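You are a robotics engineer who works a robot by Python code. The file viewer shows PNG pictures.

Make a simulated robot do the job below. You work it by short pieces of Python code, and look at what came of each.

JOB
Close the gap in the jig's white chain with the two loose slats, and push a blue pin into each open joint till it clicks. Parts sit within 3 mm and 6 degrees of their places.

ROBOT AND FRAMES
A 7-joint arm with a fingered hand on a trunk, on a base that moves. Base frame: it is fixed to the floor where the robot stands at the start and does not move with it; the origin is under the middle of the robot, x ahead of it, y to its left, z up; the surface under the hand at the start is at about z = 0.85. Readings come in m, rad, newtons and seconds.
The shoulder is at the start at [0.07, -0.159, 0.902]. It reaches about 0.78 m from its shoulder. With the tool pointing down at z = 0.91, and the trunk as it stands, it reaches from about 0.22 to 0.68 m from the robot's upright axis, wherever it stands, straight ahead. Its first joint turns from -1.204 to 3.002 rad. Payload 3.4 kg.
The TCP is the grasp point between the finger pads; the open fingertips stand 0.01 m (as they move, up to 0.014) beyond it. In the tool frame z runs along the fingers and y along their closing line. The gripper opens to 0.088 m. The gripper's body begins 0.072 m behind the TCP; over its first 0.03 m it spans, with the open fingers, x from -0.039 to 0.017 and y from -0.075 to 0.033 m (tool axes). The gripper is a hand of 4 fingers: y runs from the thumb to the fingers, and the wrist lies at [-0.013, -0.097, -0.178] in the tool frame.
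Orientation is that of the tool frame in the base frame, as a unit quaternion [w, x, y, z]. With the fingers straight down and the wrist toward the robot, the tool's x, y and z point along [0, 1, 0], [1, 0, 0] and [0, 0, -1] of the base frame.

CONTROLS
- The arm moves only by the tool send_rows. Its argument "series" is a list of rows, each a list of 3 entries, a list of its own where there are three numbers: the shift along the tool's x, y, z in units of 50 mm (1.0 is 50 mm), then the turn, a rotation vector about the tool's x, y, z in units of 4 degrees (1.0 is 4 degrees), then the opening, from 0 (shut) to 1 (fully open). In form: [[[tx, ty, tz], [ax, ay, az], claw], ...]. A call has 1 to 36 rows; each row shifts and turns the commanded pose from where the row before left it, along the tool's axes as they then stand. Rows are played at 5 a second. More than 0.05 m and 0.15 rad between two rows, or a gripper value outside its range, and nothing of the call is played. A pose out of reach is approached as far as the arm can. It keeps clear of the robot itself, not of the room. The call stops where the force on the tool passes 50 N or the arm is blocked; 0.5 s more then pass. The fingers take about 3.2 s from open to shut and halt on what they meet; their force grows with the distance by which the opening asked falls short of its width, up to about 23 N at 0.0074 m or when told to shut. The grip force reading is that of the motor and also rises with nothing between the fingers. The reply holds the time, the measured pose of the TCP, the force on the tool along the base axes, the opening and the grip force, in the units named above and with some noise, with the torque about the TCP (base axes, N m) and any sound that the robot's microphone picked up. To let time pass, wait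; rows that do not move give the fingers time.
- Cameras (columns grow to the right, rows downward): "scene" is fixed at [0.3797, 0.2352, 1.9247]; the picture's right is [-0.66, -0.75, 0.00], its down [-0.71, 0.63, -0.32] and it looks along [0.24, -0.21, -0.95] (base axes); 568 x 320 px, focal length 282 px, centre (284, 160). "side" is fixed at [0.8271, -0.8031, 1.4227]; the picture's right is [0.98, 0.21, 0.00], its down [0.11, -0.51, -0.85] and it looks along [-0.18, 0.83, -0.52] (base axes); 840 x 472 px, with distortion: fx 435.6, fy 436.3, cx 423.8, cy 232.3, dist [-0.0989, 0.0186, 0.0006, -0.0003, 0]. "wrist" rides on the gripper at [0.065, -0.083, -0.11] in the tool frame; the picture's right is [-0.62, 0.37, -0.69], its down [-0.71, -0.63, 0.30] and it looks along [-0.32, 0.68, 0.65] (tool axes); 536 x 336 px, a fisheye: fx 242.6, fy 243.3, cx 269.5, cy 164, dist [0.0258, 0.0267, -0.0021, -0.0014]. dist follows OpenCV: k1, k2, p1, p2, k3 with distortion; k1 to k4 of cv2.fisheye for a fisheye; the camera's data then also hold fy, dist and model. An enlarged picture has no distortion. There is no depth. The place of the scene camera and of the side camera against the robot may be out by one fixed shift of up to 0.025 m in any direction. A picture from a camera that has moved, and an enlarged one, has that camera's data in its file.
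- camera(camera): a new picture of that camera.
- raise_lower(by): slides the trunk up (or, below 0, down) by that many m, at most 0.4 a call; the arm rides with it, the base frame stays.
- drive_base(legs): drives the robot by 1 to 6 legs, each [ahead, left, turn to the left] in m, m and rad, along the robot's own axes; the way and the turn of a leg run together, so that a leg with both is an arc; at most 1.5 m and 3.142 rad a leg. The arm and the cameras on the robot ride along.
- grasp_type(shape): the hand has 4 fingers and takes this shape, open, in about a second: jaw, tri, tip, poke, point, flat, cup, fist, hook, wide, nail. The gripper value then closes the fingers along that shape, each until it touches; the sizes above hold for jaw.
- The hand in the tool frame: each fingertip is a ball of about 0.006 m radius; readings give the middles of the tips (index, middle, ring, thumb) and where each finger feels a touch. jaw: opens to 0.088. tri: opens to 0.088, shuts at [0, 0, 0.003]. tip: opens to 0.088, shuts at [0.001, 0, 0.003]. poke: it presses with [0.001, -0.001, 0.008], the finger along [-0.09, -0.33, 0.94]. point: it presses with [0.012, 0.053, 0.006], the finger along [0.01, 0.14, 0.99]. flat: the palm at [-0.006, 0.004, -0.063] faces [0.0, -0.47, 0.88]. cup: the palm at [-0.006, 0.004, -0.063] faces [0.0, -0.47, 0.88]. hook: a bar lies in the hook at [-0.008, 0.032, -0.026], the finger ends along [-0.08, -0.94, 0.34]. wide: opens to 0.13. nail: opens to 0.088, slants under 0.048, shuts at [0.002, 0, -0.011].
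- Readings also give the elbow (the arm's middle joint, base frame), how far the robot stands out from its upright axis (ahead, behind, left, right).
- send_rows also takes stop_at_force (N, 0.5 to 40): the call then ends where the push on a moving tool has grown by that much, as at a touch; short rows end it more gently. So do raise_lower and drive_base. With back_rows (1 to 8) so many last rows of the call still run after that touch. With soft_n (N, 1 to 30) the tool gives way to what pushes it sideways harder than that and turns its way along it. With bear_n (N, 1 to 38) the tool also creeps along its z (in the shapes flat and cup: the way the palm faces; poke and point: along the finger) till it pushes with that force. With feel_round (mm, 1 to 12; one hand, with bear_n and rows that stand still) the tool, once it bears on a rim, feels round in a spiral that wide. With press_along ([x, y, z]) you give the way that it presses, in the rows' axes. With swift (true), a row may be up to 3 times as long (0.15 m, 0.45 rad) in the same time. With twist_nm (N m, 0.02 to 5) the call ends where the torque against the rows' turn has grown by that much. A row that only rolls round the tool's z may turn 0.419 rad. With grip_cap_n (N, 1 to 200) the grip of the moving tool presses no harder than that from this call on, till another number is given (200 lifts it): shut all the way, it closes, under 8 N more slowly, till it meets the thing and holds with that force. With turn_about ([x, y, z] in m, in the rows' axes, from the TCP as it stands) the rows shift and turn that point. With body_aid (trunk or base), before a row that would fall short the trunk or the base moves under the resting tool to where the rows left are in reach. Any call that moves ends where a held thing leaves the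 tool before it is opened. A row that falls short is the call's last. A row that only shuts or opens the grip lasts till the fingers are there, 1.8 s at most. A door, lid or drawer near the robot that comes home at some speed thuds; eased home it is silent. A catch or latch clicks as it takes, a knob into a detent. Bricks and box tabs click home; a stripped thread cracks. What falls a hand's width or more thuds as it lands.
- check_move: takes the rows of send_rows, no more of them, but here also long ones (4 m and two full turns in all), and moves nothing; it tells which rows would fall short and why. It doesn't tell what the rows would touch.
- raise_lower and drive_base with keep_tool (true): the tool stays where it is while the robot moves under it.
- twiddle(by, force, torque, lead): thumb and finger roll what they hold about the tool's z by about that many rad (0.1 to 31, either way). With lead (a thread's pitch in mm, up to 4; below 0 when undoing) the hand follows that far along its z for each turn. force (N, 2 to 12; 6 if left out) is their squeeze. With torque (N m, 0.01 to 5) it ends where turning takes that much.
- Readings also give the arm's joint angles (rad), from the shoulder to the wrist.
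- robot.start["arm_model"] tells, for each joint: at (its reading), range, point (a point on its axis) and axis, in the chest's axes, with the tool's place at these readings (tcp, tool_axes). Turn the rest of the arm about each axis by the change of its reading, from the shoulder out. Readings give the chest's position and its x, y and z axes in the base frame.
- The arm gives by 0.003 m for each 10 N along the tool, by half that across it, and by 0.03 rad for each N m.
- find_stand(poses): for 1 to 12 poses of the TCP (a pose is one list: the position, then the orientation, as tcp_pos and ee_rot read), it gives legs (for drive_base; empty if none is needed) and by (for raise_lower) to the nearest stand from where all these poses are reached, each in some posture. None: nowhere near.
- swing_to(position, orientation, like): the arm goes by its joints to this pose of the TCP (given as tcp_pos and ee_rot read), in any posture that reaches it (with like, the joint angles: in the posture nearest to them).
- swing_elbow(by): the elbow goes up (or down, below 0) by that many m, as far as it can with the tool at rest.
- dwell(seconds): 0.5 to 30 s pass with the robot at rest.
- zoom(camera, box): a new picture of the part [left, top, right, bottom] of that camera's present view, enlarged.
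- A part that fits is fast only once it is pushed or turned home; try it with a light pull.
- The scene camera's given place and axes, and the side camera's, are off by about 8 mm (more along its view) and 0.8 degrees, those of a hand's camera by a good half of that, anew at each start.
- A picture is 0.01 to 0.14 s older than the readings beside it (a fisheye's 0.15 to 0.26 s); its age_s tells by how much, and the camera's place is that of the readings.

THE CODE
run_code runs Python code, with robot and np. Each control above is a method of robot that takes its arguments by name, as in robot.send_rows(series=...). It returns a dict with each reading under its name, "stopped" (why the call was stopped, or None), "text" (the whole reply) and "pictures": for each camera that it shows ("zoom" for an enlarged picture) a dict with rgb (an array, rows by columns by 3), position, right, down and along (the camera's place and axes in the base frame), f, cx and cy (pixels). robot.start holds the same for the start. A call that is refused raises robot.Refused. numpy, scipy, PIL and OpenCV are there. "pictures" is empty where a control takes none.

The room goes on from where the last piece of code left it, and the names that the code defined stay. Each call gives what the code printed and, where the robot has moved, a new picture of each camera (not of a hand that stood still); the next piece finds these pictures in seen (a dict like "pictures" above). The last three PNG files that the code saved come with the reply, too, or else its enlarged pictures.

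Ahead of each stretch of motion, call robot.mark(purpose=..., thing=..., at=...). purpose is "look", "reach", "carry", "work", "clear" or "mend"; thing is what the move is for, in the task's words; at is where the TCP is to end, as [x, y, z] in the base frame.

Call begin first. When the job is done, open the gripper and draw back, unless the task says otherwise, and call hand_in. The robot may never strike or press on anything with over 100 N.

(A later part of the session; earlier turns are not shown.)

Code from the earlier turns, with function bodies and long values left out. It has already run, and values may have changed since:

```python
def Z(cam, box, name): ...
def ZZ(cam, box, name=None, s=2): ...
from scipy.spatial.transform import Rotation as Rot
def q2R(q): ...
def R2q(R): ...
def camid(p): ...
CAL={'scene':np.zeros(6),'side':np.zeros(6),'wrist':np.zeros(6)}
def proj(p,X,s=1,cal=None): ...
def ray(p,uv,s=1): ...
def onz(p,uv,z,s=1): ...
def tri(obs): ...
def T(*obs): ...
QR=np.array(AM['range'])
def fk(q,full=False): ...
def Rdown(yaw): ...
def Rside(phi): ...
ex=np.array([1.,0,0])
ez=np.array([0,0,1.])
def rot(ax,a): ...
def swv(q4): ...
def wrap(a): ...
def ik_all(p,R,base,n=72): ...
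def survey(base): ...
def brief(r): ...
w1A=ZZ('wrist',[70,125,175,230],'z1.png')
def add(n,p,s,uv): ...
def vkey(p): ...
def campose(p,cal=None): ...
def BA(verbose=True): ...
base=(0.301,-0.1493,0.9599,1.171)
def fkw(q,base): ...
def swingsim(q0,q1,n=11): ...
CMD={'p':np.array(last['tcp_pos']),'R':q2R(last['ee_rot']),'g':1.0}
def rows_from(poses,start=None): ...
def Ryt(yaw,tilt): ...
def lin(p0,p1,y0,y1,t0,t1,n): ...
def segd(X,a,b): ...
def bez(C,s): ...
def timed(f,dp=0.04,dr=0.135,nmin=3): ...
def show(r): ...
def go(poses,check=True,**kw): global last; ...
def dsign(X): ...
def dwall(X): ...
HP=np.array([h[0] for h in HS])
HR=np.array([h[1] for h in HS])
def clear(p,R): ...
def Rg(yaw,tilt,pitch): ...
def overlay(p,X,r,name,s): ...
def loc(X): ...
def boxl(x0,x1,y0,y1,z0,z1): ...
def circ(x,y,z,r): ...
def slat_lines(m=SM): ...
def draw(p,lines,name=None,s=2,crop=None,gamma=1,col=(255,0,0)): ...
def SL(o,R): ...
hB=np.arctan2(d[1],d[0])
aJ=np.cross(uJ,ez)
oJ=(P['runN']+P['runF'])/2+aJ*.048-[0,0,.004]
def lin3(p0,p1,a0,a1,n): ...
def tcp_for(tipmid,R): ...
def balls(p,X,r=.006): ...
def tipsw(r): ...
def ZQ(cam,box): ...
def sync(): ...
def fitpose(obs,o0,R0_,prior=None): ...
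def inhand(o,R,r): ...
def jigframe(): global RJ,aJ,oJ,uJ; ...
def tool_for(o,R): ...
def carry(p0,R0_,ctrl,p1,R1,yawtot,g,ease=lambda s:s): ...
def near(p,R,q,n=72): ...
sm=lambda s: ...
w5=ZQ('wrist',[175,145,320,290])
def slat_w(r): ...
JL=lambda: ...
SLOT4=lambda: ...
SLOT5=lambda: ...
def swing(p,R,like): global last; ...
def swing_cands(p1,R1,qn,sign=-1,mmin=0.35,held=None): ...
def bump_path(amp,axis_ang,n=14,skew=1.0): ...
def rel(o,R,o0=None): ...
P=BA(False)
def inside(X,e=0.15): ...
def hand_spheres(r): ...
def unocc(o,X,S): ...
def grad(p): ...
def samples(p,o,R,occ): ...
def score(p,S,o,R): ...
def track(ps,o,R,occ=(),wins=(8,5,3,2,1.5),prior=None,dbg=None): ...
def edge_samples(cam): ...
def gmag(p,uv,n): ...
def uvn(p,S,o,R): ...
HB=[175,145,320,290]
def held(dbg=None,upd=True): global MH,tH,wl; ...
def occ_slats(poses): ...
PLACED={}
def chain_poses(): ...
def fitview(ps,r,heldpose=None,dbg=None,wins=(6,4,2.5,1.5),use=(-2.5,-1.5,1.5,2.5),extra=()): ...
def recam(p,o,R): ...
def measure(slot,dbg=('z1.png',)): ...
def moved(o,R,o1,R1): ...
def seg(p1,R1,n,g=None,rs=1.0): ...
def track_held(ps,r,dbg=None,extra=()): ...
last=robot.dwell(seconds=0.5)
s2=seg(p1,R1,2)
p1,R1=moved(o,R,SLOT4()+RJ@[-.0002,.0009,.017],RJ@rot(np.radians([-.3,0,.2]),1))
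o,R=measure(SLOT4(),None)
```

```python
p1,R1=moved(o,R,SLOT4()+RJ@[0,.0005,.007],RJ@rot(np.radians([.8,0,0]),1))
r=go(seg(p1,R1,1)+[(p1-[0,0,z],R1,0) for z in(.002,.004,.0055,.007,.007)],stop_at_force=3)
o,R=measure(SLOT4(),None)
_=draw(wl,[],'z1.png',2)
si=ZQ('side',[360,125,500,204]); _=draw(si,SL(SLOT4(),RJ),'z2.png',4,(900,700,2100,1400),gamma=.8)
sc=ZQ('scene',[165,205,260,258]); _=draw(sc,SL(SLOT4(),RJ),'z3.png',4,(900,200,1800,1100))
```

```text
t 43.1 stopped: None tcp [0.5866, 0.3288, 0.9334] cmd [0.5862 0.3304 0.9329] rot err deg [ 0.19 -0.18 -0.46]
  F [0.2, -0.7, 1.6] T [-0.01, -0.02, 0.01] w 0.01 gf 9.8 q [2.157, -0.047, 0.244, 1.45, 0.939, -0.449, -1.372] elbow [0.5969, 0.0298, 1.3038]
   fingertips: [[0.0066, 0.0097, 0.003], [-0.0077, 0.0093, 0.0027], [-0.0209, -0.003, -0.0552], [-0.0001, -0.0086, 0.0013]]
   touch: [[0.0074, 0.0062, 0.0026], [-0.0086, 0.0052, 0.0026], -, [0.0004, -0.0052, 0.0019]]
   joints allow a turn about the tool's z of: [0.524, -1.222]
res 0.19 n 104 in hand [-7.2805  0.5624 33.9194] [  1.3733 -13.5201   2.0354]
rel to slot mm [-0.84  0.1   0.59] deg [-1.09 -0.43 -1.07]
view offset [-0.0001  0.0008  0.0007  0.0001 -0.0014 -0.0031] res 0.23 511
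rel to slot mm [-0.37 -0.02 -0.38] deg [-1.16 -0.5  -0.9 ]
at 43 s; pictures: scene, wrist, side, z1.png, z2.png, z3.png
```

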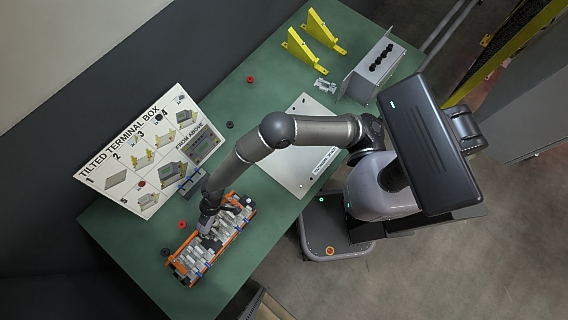

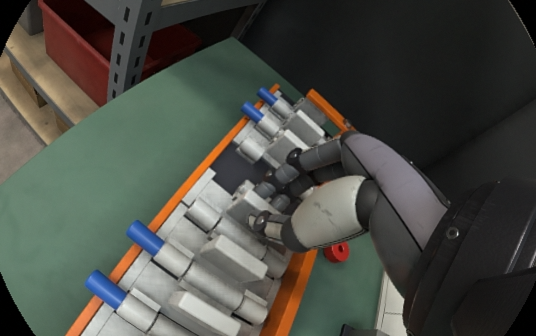

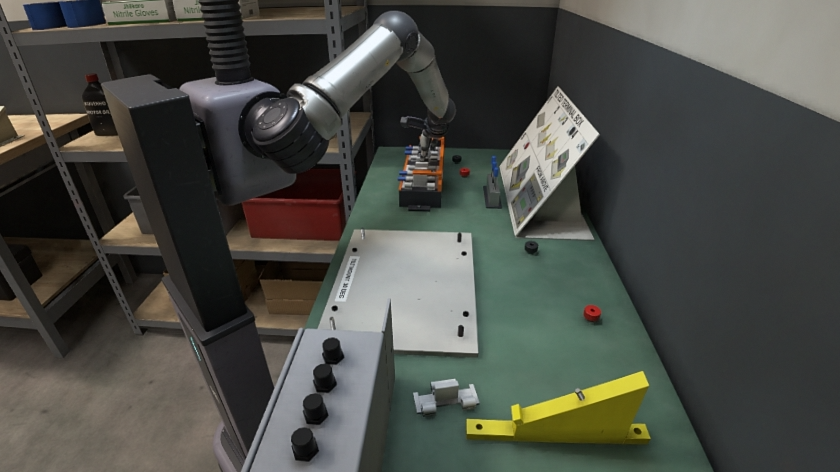

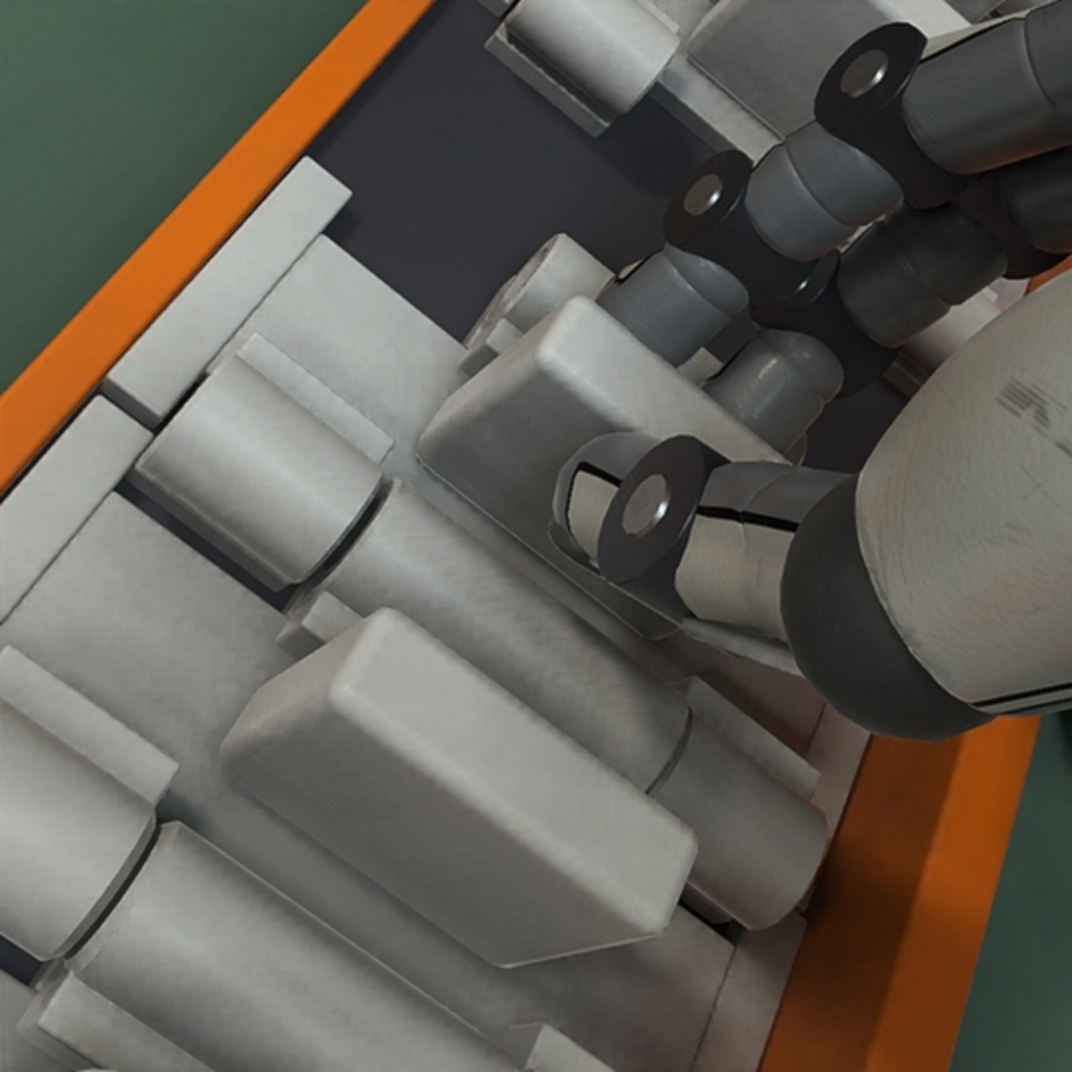

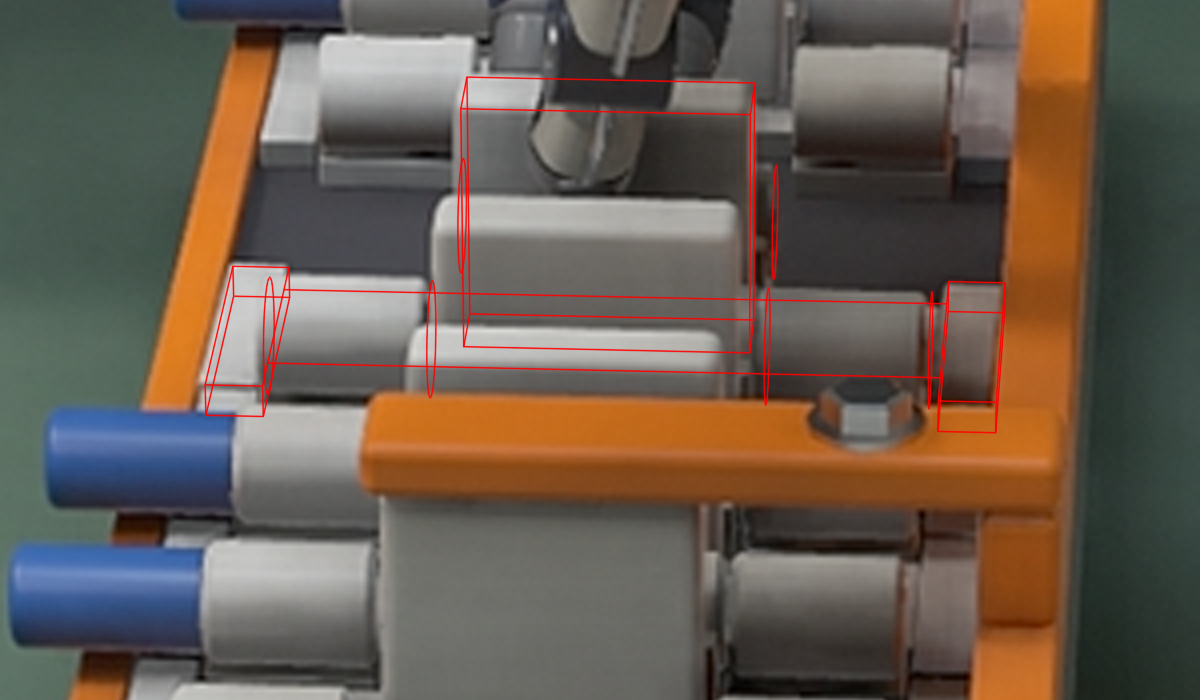

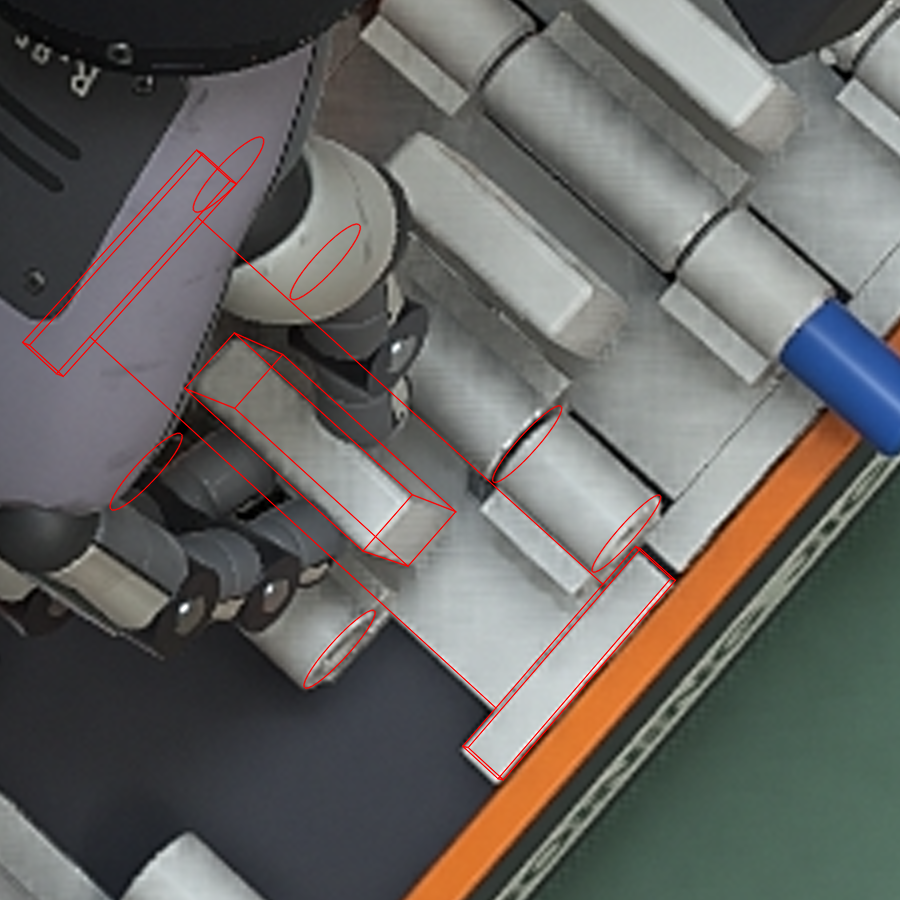

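```python
PLACED[-0.5]=(SLOT4()+RJ@[-.0004,0,0],RJ@rot(ez,np.radians(-.9)))
def flatprior(z): return lambda o,R: np.array([(o[2]-z)/.0003,R[0,2]/.0005,R[1,2]/.0005])
cB=(P['b1']+P['b2']+P['b3']+P['b4'])/4; oB=cB-[0,0,.004]; RsB=rot(ez,hB)
sb=ZQ('side',[378,357,518,436]); sb2=ZQ('scene',[278,60,373,113])
a=track([sb,sb2],oB,RsB,prior=flatprior(oB[2]),dbg=['z1.png']); oB,RsB=a[:2]; print(oB,cB,Rot.from_matrix(RsB).as_rotvec(degrees=True),a[2:])
def dls(q,path,sub=4):
    q=np.array(q,float); out=[]; Rb=rot(ez,base[2]); t=np.array([base[0],base[1],base[3]])
    pp,Rp,_=fkw(q,base)
    for p1,R1,g in path:
        rv=Rot.from_matrix(R1@Rp.T).as_rotvec()
        for s in np.linspace(0,1,sub+1)[1:]:
            pt=Rb.T@(pp+(p1-pp)*s-t); Rt=Rb.T@rot(rv,s)@Rp
            for it in range(2):
                p,R,pts,axs=fk(q,True); J=np.vstack([np.cross(axs,p-pts).T,axs.T*.3]); e=np.r_[pt-p,Rot.from_matrix(Rt@R.T).as_rotvec()*.3]
                q=np.clip(q+J.T@np.linalg.solve(J@J.T+1e-5*np.eye(6),e),QR[:,0],QR[:,1])
        pp,Rp=np.array(p1),R1; out.append(q.copy())
    return out
Bx0=np.array([0.690,-0.372,0]); 
def dbox(X,lo,hi):
    Y=(X-Bx0)@RJ; return np.linalg.norm(np.maximum(np.maximum(np.array(lo)-Y,Y-np.array(hi)),0),axis=1)
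def dterm(X): return np.minimum.reduce([dbox(X,(-.003,-.36,.85),(.002,0,1.016)),dbox(X,(-.11,-.30,.85),(.002,-.06,1.016)),dbox(X,(-.07,-.27,1.0),(-.03,-.09,1.05))])
hB=Rot.from_matrix(RsB).as_rotvec()[2]
for tl in (5,8,11,14):
    RB=Rg(90+np.degrees(hB),tl,0); gB=tcp_for(oB+[0,0,.028],RB); print(tl,(dterm(HP@RB.T+gB)-HR).min())
RB=Rg(90+np.degrees(hB),10,0); hovB=tcp_for(oB+[0,0,.055],RB); p0=CMD['p'].copy(); R0c=CMD['R'].copy()
up=p0+[0,0,.018]; rv=Rot.from_matrix(R0c.T@RB).as_rotvec()
path=[(p0,R0c,.19),(p0+[0,0,.006],R0c,.2),(up,R0c,.2)]+timed(lambda s:(bez([up,up+[0,0,.11],[.80,-.05,1.03],hovB+[0,.06,.07],hovB],s),R0c@rot(rv,s),.2+.07*min(1,3*s)),dp=.04)[1:]
print(len(path),robot.check_move(series=rows_from(path+[(hovB-[0,0,.03],RB,.27)]))['text'])
for (p,R_,g),q in zip(path,dls(last['joint angles'],path)):
    pts=fkw(q,base)[2]; A=np.array([pts[1]+(pts[3]-pts[1])*s for s in np.linspace(0,1,6)]+[pts[3]+(pts[5]-pts[3])*s for s in np.linspace(0,1,6)])
    print(np.round(p,3),np.round(q,2),np.round(pts[3],2),round(min((dterm(HP@R_.T+p)-HR).min(),(dterm(A)-.055).min()),3))
```

```text
[ 0.7797 -0.3989  0.8485] [ 0.7799 -0.3993  0.8526] [-0.0051  0.0005 22.0182] (np.float64(0.2729203736721071), 303)
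5 0.027196170121285838
8 0.03367008373586579
11 0.040283499576670864
14 0.04701829073057444
25 every row is in reach
fingertips at the last pose, as now bent (base frame): [[0.768, -0.394, 0.873], [0.782, -0.39, 0.871], [0.807, -0.392, 0.925], [0.781, -0.409, 0.873]]
[0.586 0.33  0.933] [ 2.15 -0.05  0.24  1.43  0.93 -0.46 -1.36] [0.6  0.03 1.3 ] 0.272
[0.586 0.33  0.939] [ 2.16 -0.06  0.23  1.44  0.93 -0.47 -1.35] [0.59 0.03 1.3 ] 0.272
[0.586 0.33  0.951] [ 2.19 -0.07  0.22  1.44  0.93 -0.49 -1.33] [0.59 0.03 1.31] 0.272
[0.595 0.314 0.983] [ 2.3  -0.04  0.2   1.52  0.9  -0.55 -1.32] [0.59 0.01 1.34] 0.272
[0.61  0.284 1.   ] [ 2.39  0.03  0.17  1.62  0.88 -0.57 -1.37] [ 0.59 -0.01  1.36] 0.272
[0.626 0.25  1.01 ] [ 2.47  0.11  0.13  1.73  0.85 -0.58 -1.43] [ 0.6  -0.04  1.37] 0.272
[0.641 0.215 1.015] [ 2.54  0.19  0.08  1.82  0.82 -0.6  -1.49] [ 0.61 -0.06  1.38] 0.272
[0.656 0.18  1.018] [ 2.6   0.25  0.01  1.9   0.78 -0.62 -1.55] [ 0.62 -0.09  1.39] 0.272
[0.67  0.144 1.02 ] [ 2.67  0.32 -0.08  1.96  0.73 -0.65 -1.61] [ 0.63 -0.12  1.39] 0.272
[0.684 0.108 1.02 ] [ 2.74  0.37 -0.17  2.01  0.68 -0.68 -1.66] [ 0.63 -0.14  1.4 ] 0.272
[0.697 0.072 1.019] [ 2.8   0.42 -0.28  2.05  0.63 -0.72 -1.72] [ 0.63 -0.16  1.4 ] 0.272
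[0.709 0.035 1.017] [ 2.86  0.46 -0.4   2.08  0.57 -0.77 -1.78] [ 0.63 -0.18  1.4 ] 0.272
[ 0.72  -0.001  1.014] [ 2.92  0.49 -0.52  2.08  0.52 -0.82 -1.84] [ 0.63 -0.2   1.4 ] 0.272
[ 0.73  -0.038  1.01 ] [ 2.97  0.52 -0.64  2.08  0.46 -0.88 -1.9 ] [ 0.63 -0.22  1.4 ] 0.246
[ 0.74  -0.075  1.006] [ 2.97  0.53 -0.77  2.06  0.44 -0.94 -1.99] [ 0.64 -0.22  1.4 ] 0.213
[ 0.749 -0.112  1.001] [ 2.97  0.54 -0.89  2.02  0.44 -1.01 -2.1 ] [ 0.64 -0.23  1.39] 0.181
[ 0.757 -0.15   0.994] [ 2.97  0.57 -1.    1.97  0.42 -1.07 -2.2 ] [ 0.64 -0.24  1.39] 0.15
[ 0.763 -0.187  0.987] [ 2.97  0.61 -1.1   1.91  0.4  -1.13 -2.29] [ 0.65 -0.25  1.38] 0.123
[ 0.769 -0.224  0.979] [ 2.97  0.66 -1.19  1.84  0.38 -1.19 -2.37] [ 0.65 -0.26  1.37] 0.101
[ 0.774 -0.261  0.97 ] [ 2.97  0.73 -1.28  1.75  0.36 -1.24 -2.44] [ 0.66 -0.27  1.36] 0.088
[ 0.777 -0.298  0.959] [ 2.97  0.8  -1.36  1.66  0.34 -1.29 -2.52] [ 0.67 -0.28  1.34] 0.079
[ 0.779 -0.334  0.946] [ 2.97  0.89 -1.44  1.55  0.34 -1.34 -2.6 ] [ 0.68 -0.29  1.32] 0.068
[ 0.78  -0.369  0.93 ] [ 2.97  0.98 -1.51  1.42  0.34 -1.39 -2.67] [ 0.69 -0.31  1.3 ] 0.054
[ 0.78  -0.39   0.916] [ 2.97  1.06 -1.55  1.34  0.35 -1.42 -2.72] [ 0.69 -0.31  1.28] 0.045
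[ 0.78  -0.399  0.907] [ 2.97  1.1  -1.57  1.29  0.35 -1.42 -2.74] [ 0.7  -0.32  1.27] 0.041
at 43 s; pictures: scene, wrist, side, z1.png
```

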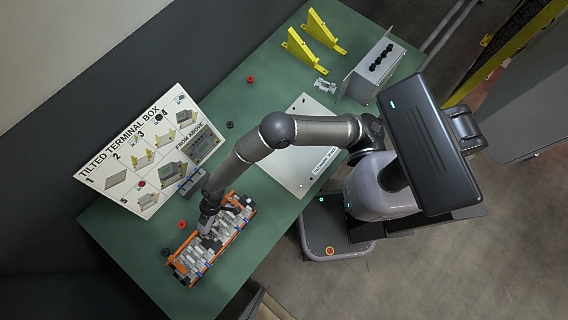

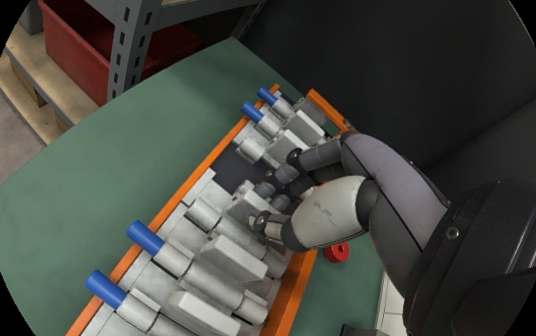

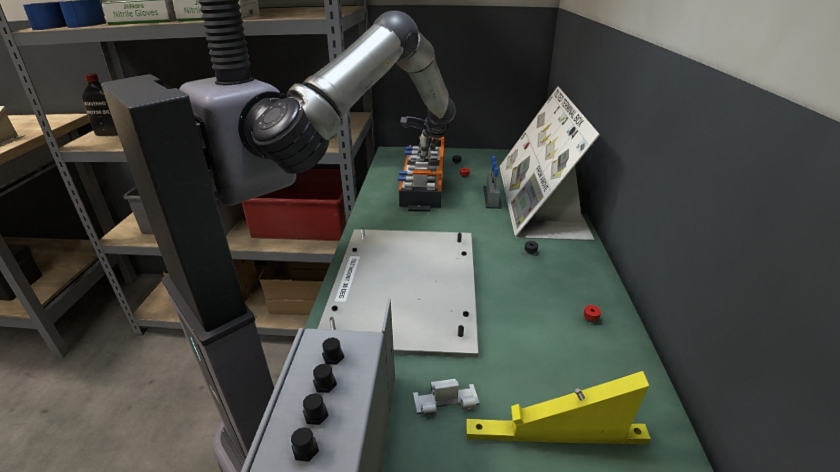

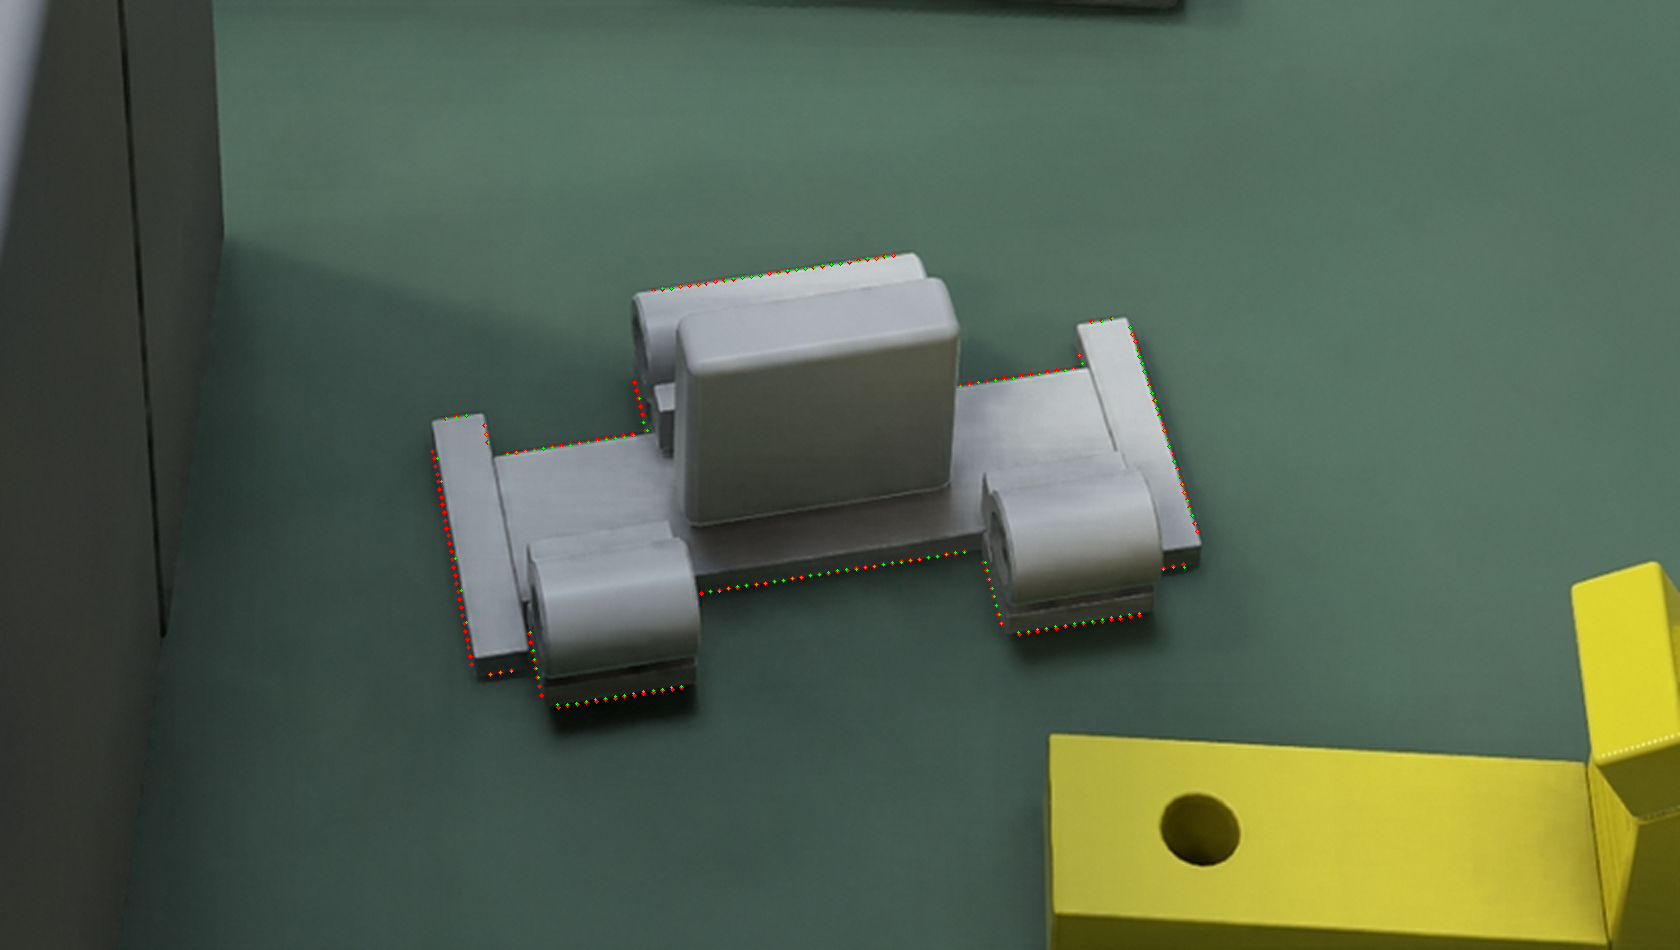

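```python
RB=Rg(90+np.degrees(hB),6,0); hovB=tcp_for(oB+[0,0,.055],RB); up=p0+[0,0,.018]; rv=Rot.from_matrix(R0c.T@RB).as_rotvec()
pre=[(p0,R0c,.19),(p0+[0,0,.006],R0c,.19),(up,R0c,.19)]
path=timed(lambda s:(bez([up,up+[0,0,.11],[.80,-.05,1.03],hovB+[0,.06,.07],hovB],s),R0c@rot(rv,s),.19+.07*min(1,3*s)),dp=.04)
t=robot.check_move(series=rows_from(pre+path+[(hovB-[0,0,.03],RB,.26)]))['text']; print(t); assert 'every' in t
robot.mark(purpose='clear',thing='first slat in the jig',at=up.tolist())
r=go(pre)
robot.mark(purpose='reach',thing='loose slat beside the terminal box',at=tcp_for(oB+[0,0,.028],RB).tolist())
r=go(path+[path[-1]])
def loose(o,R,dbg):
    w=ZQ('wrist',[140,140,320,320]); H=hand_spheres(last)
    a=track([w],o,R,[lambda c,X:unocc(c,X,H)],wins=(10,7,5,3,2,1.5),prior=lambda o_,R_:np.array([R_[0,2]/.002,R_[1,2]/.002]),dbg=dbg); print(a[0],Rot.from_matrix(a[1]).as_rotvec(degrees=True),a[2:]); return a[0],a[1],w
oB2,RsB2,w8=loose(oB,RsB,['z1.png'])
sc=ZQ('scene',[165,205,260,258]); _=draw(sc,SL(SLOT4(),RJ),'z2.png',4,(700,100,1800,1100))
```

```text
every row is in reach
fingertips at the last pose, as now bent (base frame): [[0.768, -0.394, 0.872], [0.782, -0.39, 0.872], [0.804, -0.394, 0.927], [0.781, -0.409, 0.873]]
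t 44.6 stopped: None tcp [0.5854, 0.3279, 0.9505] cmd [0.5862 0.3304 0.9509] rot err deg [ 0.18 -0.07 -0.46]
  F [0.4, -0.1, -0.3] T [0.01, 0.01, 0.02] w 0.0163 gf 0.0 q [2.208, -0.054, 0.236, 1.471, 0.929, -0.471, -1.339] elbow [0.5922, 0.0266, 1.315]
   fingertips: [[0.0074, 0.0143, 0.0026], [-0.0067, 0.014, 0.0028], [-0.0208, -0.0059, -0.0475], [0.0004, -0.0154, 0.0027]]
   joints allow a turn about the tool's z of: [0.349, -1.222]
t 50.2 stopped: None tcp [0.7771, -0.4026, 0.9041] cmd [ 0.7794 -0.399   0.9065] rot err deg [-0.12 -0.07 -0.31]
  F [0.1, 0.5, 0.2] T [0.04, 0.0, 0.01] w 0.0214 gf 0.0 q [2.691, 1.079, -1.534, 1.346, 0.611, -1.454, -2.953] elbow [0.711, -0.2921, 1.2647]
   fingertips: [[0.007, 0.0176, 0.0032], [-0.0072, 0.0165, 0.0024], [-0.0208, -0.0059, -0.0475], [-0.0002, -0.0177, 0.0032]]
   joints allow a turn about the tool's z of: [5.236, -0.349]
[ 0.7763 -0.3977  0.8478] [-0.0081 -0.019  22.1568] (np.float64(0.2209772417505939), 161)
at 50 s; pictures: scene, wrist, side, z1.png, z2.png
```

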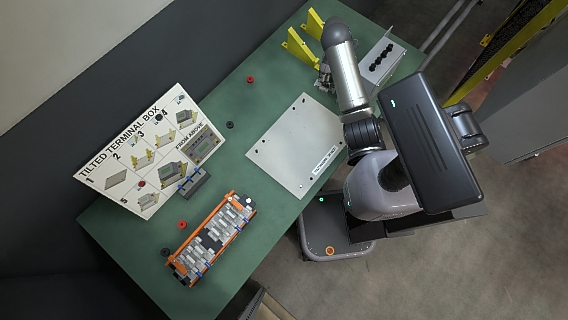

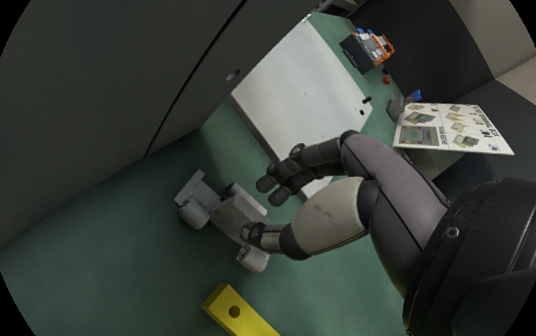

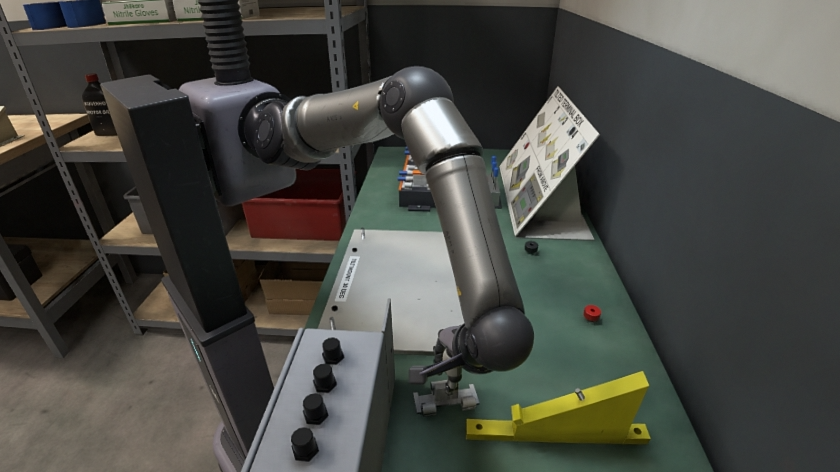

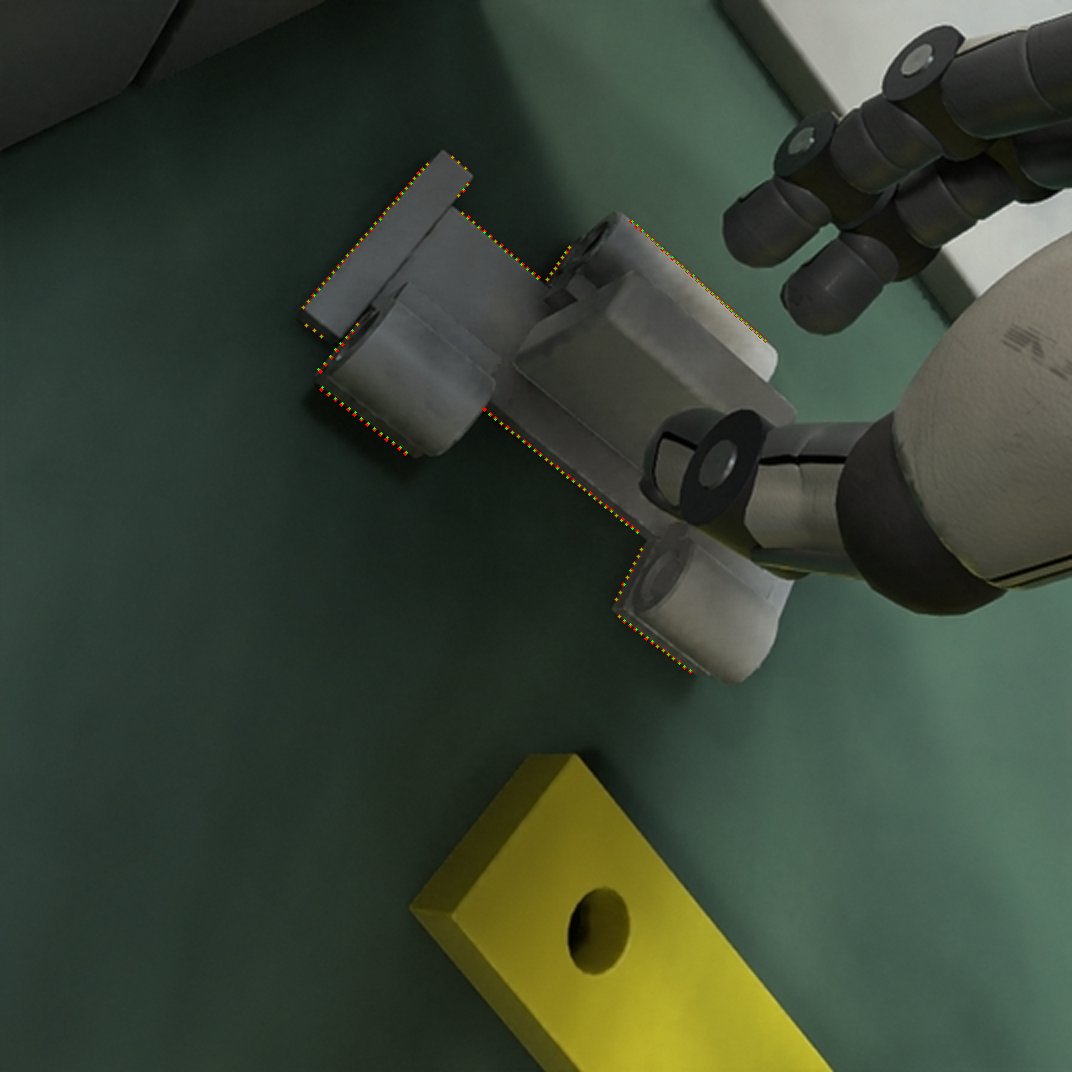

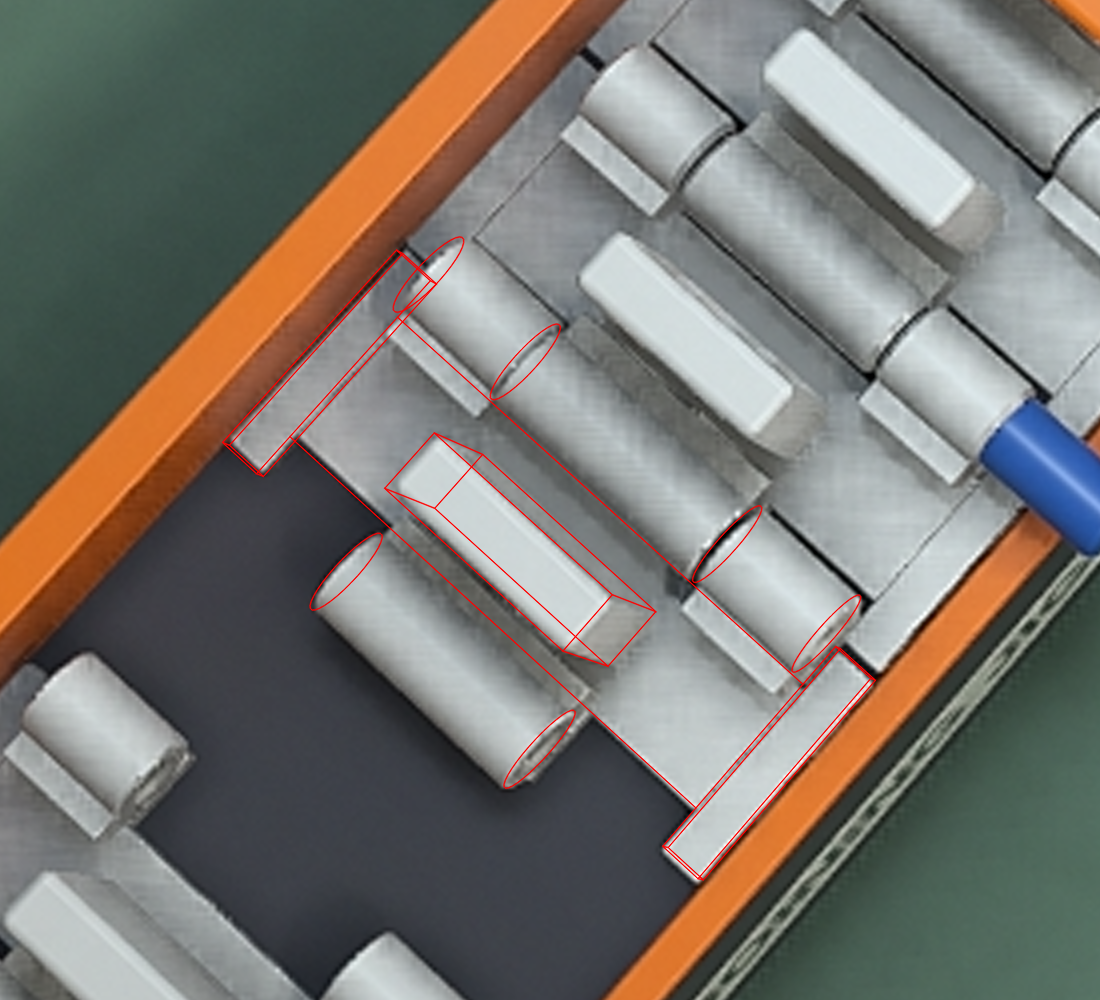

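```python
sync(); g=tcp_for(oB2+[0,0,.028],RB); p0=CMD['p'].copy()
path=[(np.r_[p0[:2]+(g-p0)[:2]*min(1,2*s),p0[2]+(g-p0)[2]*s],RB,.26) for s in(.25,.5,.75,1)]
r=go(path,stop_at_force=4)
if not r['stopped']:
    r=go([(g,RB,0),(g,RB,0)],grip_cap_n=10)
    tH,MH=inhand(oB2,RsB2,last); o,R=held(['z1.png']); print(o,Rot.from_matrix(R).as_rotvec(degrees=True))
```

```text
t 51.8 stopped: None tcp [0.7764, -0.3962, 0.8789] cmd [ 0.7759 -0.3979  0.8789] rot err deg [-0.01 -0.05 -0.32]
  F [-0.7, -0.1, -0.2] T [0.04, 0.01, -0.02] w 0.0214 gf 0.1 q [2.684, 1.124, -1.484, 1.34, 0.599, -1.396, -2.939] elbow [0.7104, -0.2983, 1.2574]
   fingertips: [[0.007, 0.0176, 0.0032], [-0.0072, 0.0165, 0.0024], [-0.0208, -0.0059, -0.0475], [-0.0002, -0.0177, 0.0032]]
   joints allow a turn about the tool's z of: [5.236, -0.349]
t 53.5 stopped: None tcp [0.7765, -0.3962, 0.8788] cmd [ 0.7759 -0.3979  0.8789] rot err deg [-0.12 -0.07 -0.31]
  F [-0.8, 0.7, 0.2] T [0.01, 0.0, -0.01] w 0.0052 gf 10.3 q [2.684, 1.124, -1.484, 1.34, 0.6, -1.396, -2.939] elbow [0.7104, -0.2983, 1.2574]
   mean force: [-0.2, 0.31, -0.06]
   fingertips: [[0.0063, 0.0085, 0.0032], [-0.0071, 0.0092, 0.0037], [-0.0209, -0.0061, -0.0523], [-0.0003, -0.0091, 0.0027]]
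   touch: [[0.0067, 0.0054, 0.0032], [-0.0071, 0.0045, 0.0031], -, [-0.0001, -0.0046, 0.0032]]
   joints allow a turn about the tool's z of: [5.236, -0.349]
in hand [-2.4678 -1.2904 30.8737] [-0.1026 -5.996  -0.4584]
res 0.22 n 143 in hand [-1.0125 -0.7887 30.5762] [ 2.1839 -6.1042 -0.9838]
[ 0.7748 -0.3978  0.8483] [-2.2169 -0.5535 22.7977]
at 54 s; pictures: scene, wrist, side, z1.png
```

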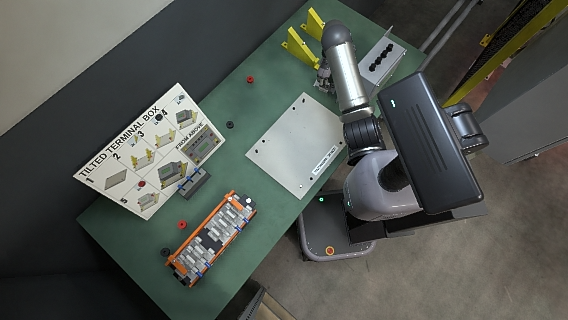

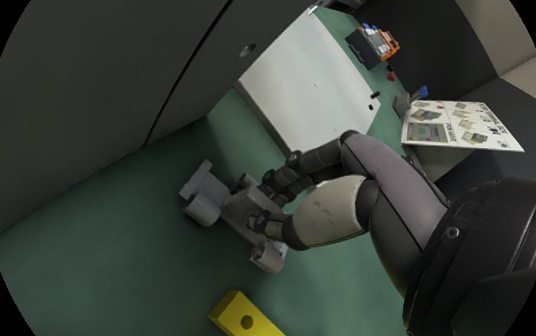

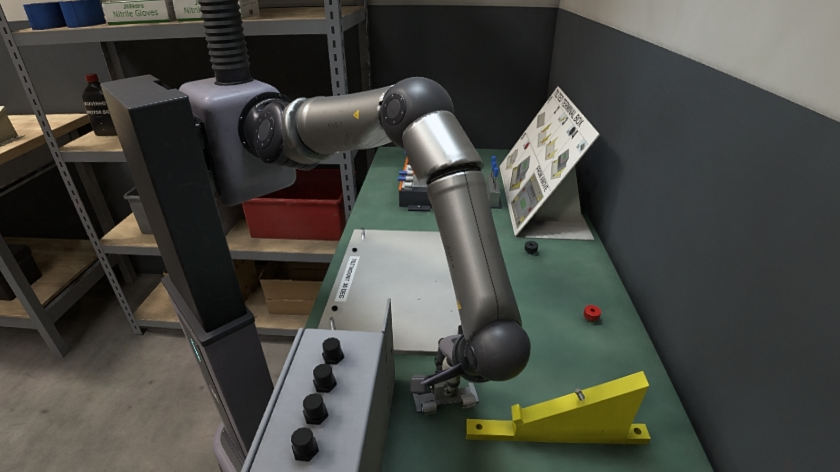

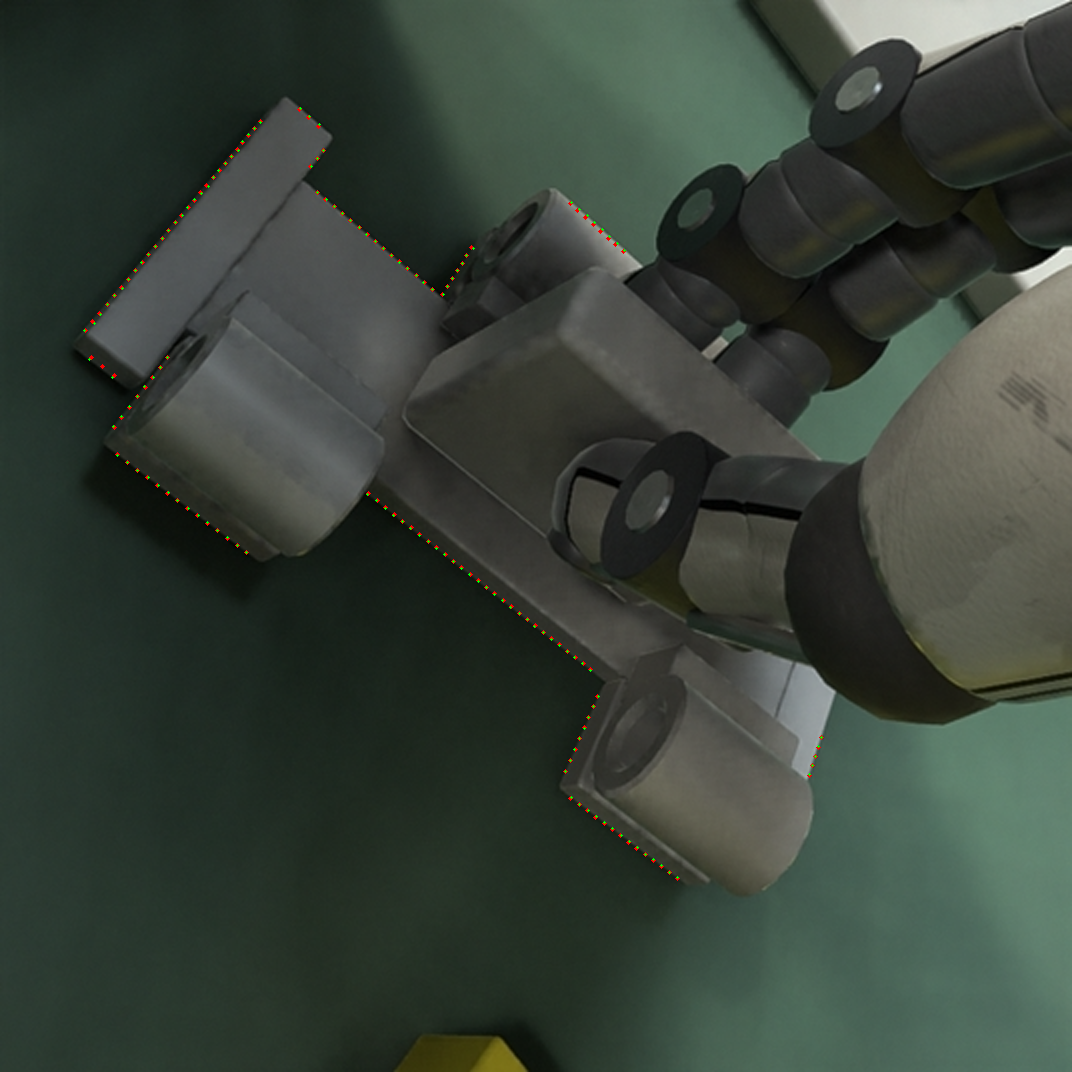

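```python
BIAS=rot(ex,np.radians(1.5)); MH=MH@BIAS
p1,R1=tool_for(SLOT5()+[0,0,.032],RJ); p0=CMD['p'].copy(); R0c=CMD['R'].copy(); rv=Rot.from_matrix(R0c.T@R1).as_rotvec()
top=p1+[0,0,.016]
def f(s):
    return (bez([p0,p0+[0,0,.13],[.78,0.0,1.03],top+[.01,-.09,.06],top+[0,0,.05],p1],s),R0c@rot(rv,min(1,s*1.3)),0)
path=timed(f,dp=.038)
print(len(path),[(round(float(p[1]),3),round(float(min((l@R.T+p)[:,2].min() for l in SL(tH,MH))),3)) for p,R,g in path])
print(min((dterm(HP@R_.T+p)-HR).min() for p,R_,g in path))
assert all(p[2]-.031>0.96 for p,_,_ in path if 0.15<p[1]<0.30) and all(p[2]-.031>0.942 for p,_,_ in path if 0.15<p[1]<p1[1]-.004)
robot.mark(purpose='carry',thing='second loose slat',at=tool_for(SLOT5(),RJ)[0].tolist())
r=go(path+[path[-1]])
def measure(slot,dbg=None):
    CAL.pop(vkey(ZQ('wrist',HB)),None)
    o,R=held(); rel(o,R,slot); wj=ZQ('wrist',[100,100,320,320])
    fitview([wj,wl],last,(o,R),dbg); o,R=recam(wl,o,R); rel(o,R,slot); return o,R
o,R=measure(SLOT5(),['z1.png'])
si=ZQ('side',[360,125,500,204]); _=draw(si,SL(o,R),'z2.png',4,(900,400,2100,1300),gamma=.8)
```

```text
25 [(-0.396, 0.861), (-0.385, 0.883), (-0.357, 0.907), (-0.324, 0.925), (-0.289, 0.938), (-0.253, 0.948), (-0.217, 0.957), (-0.18, 0.964), (-0.144, 0.97), (-0.107, 0.975), (-0.071, 0.979), (-0.035, 0.983), (0.002, 0.986), (0.038, 0.989), (0.074, 0.99), (0.109, 0.992), (0.145, 0.992), (0.181, 0.992), (0.216, 0.991), (0.251, 0.989), (0.286, 0.985), (0.321, 0.978), (0.353, 0.963), (0.366, 0.943), (0.368, 0.93)]
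0.02568299493187848
t 59.8 stopped: None tcp [0.5851, 0.3709, 0.963] cmd [0.5832 0.368  0.9606] rot err deg [ 0.02 -0.17  0.02]
  F [1.4, -0.7, -0.4] T [0.01, -0.01, -0.02] w 0.0043 gf 9.1 q [2.201, -0.22, 0.171, 1.328, 0.908, -0.442, -1.19] elbow [0.5489, 0.0477, 1.3082]
   fingertips: [[0.0079, 0.0087, 0.0033], [-0.0071, 0.0092, 0.0037], [-0.021, -0.0042, -0.0551], [-0.0003, -0.0091, 0.0027]]
   touch: [[0.0066, 0.0052, 0.0039], [-0.0068, 0.0051, 0.0032], -, [0.0005, -0.0041, 0.0037]]
   joints allow a turn about the tool's z of: [0.175, -0.873]
res 0.28 n 137 in hand [-3.4974 -1.1402 32.0445] [ 3.776  -7.5902 -0.9943]
rel to slot mm [ 4.75  2.19 32.62] deg [-3.11 -1.64  0.11]
view offset [ 0.0002  0.0004  0.      0.0025 -0.0038 -0.0012] res 0.16 359
rel to slot mm [ 4.49  2.1  32.34] deg [-3.17 -1.5   0.33]
at 60 s; pictures: scene, wrist, side, z1.png, z2.png
```

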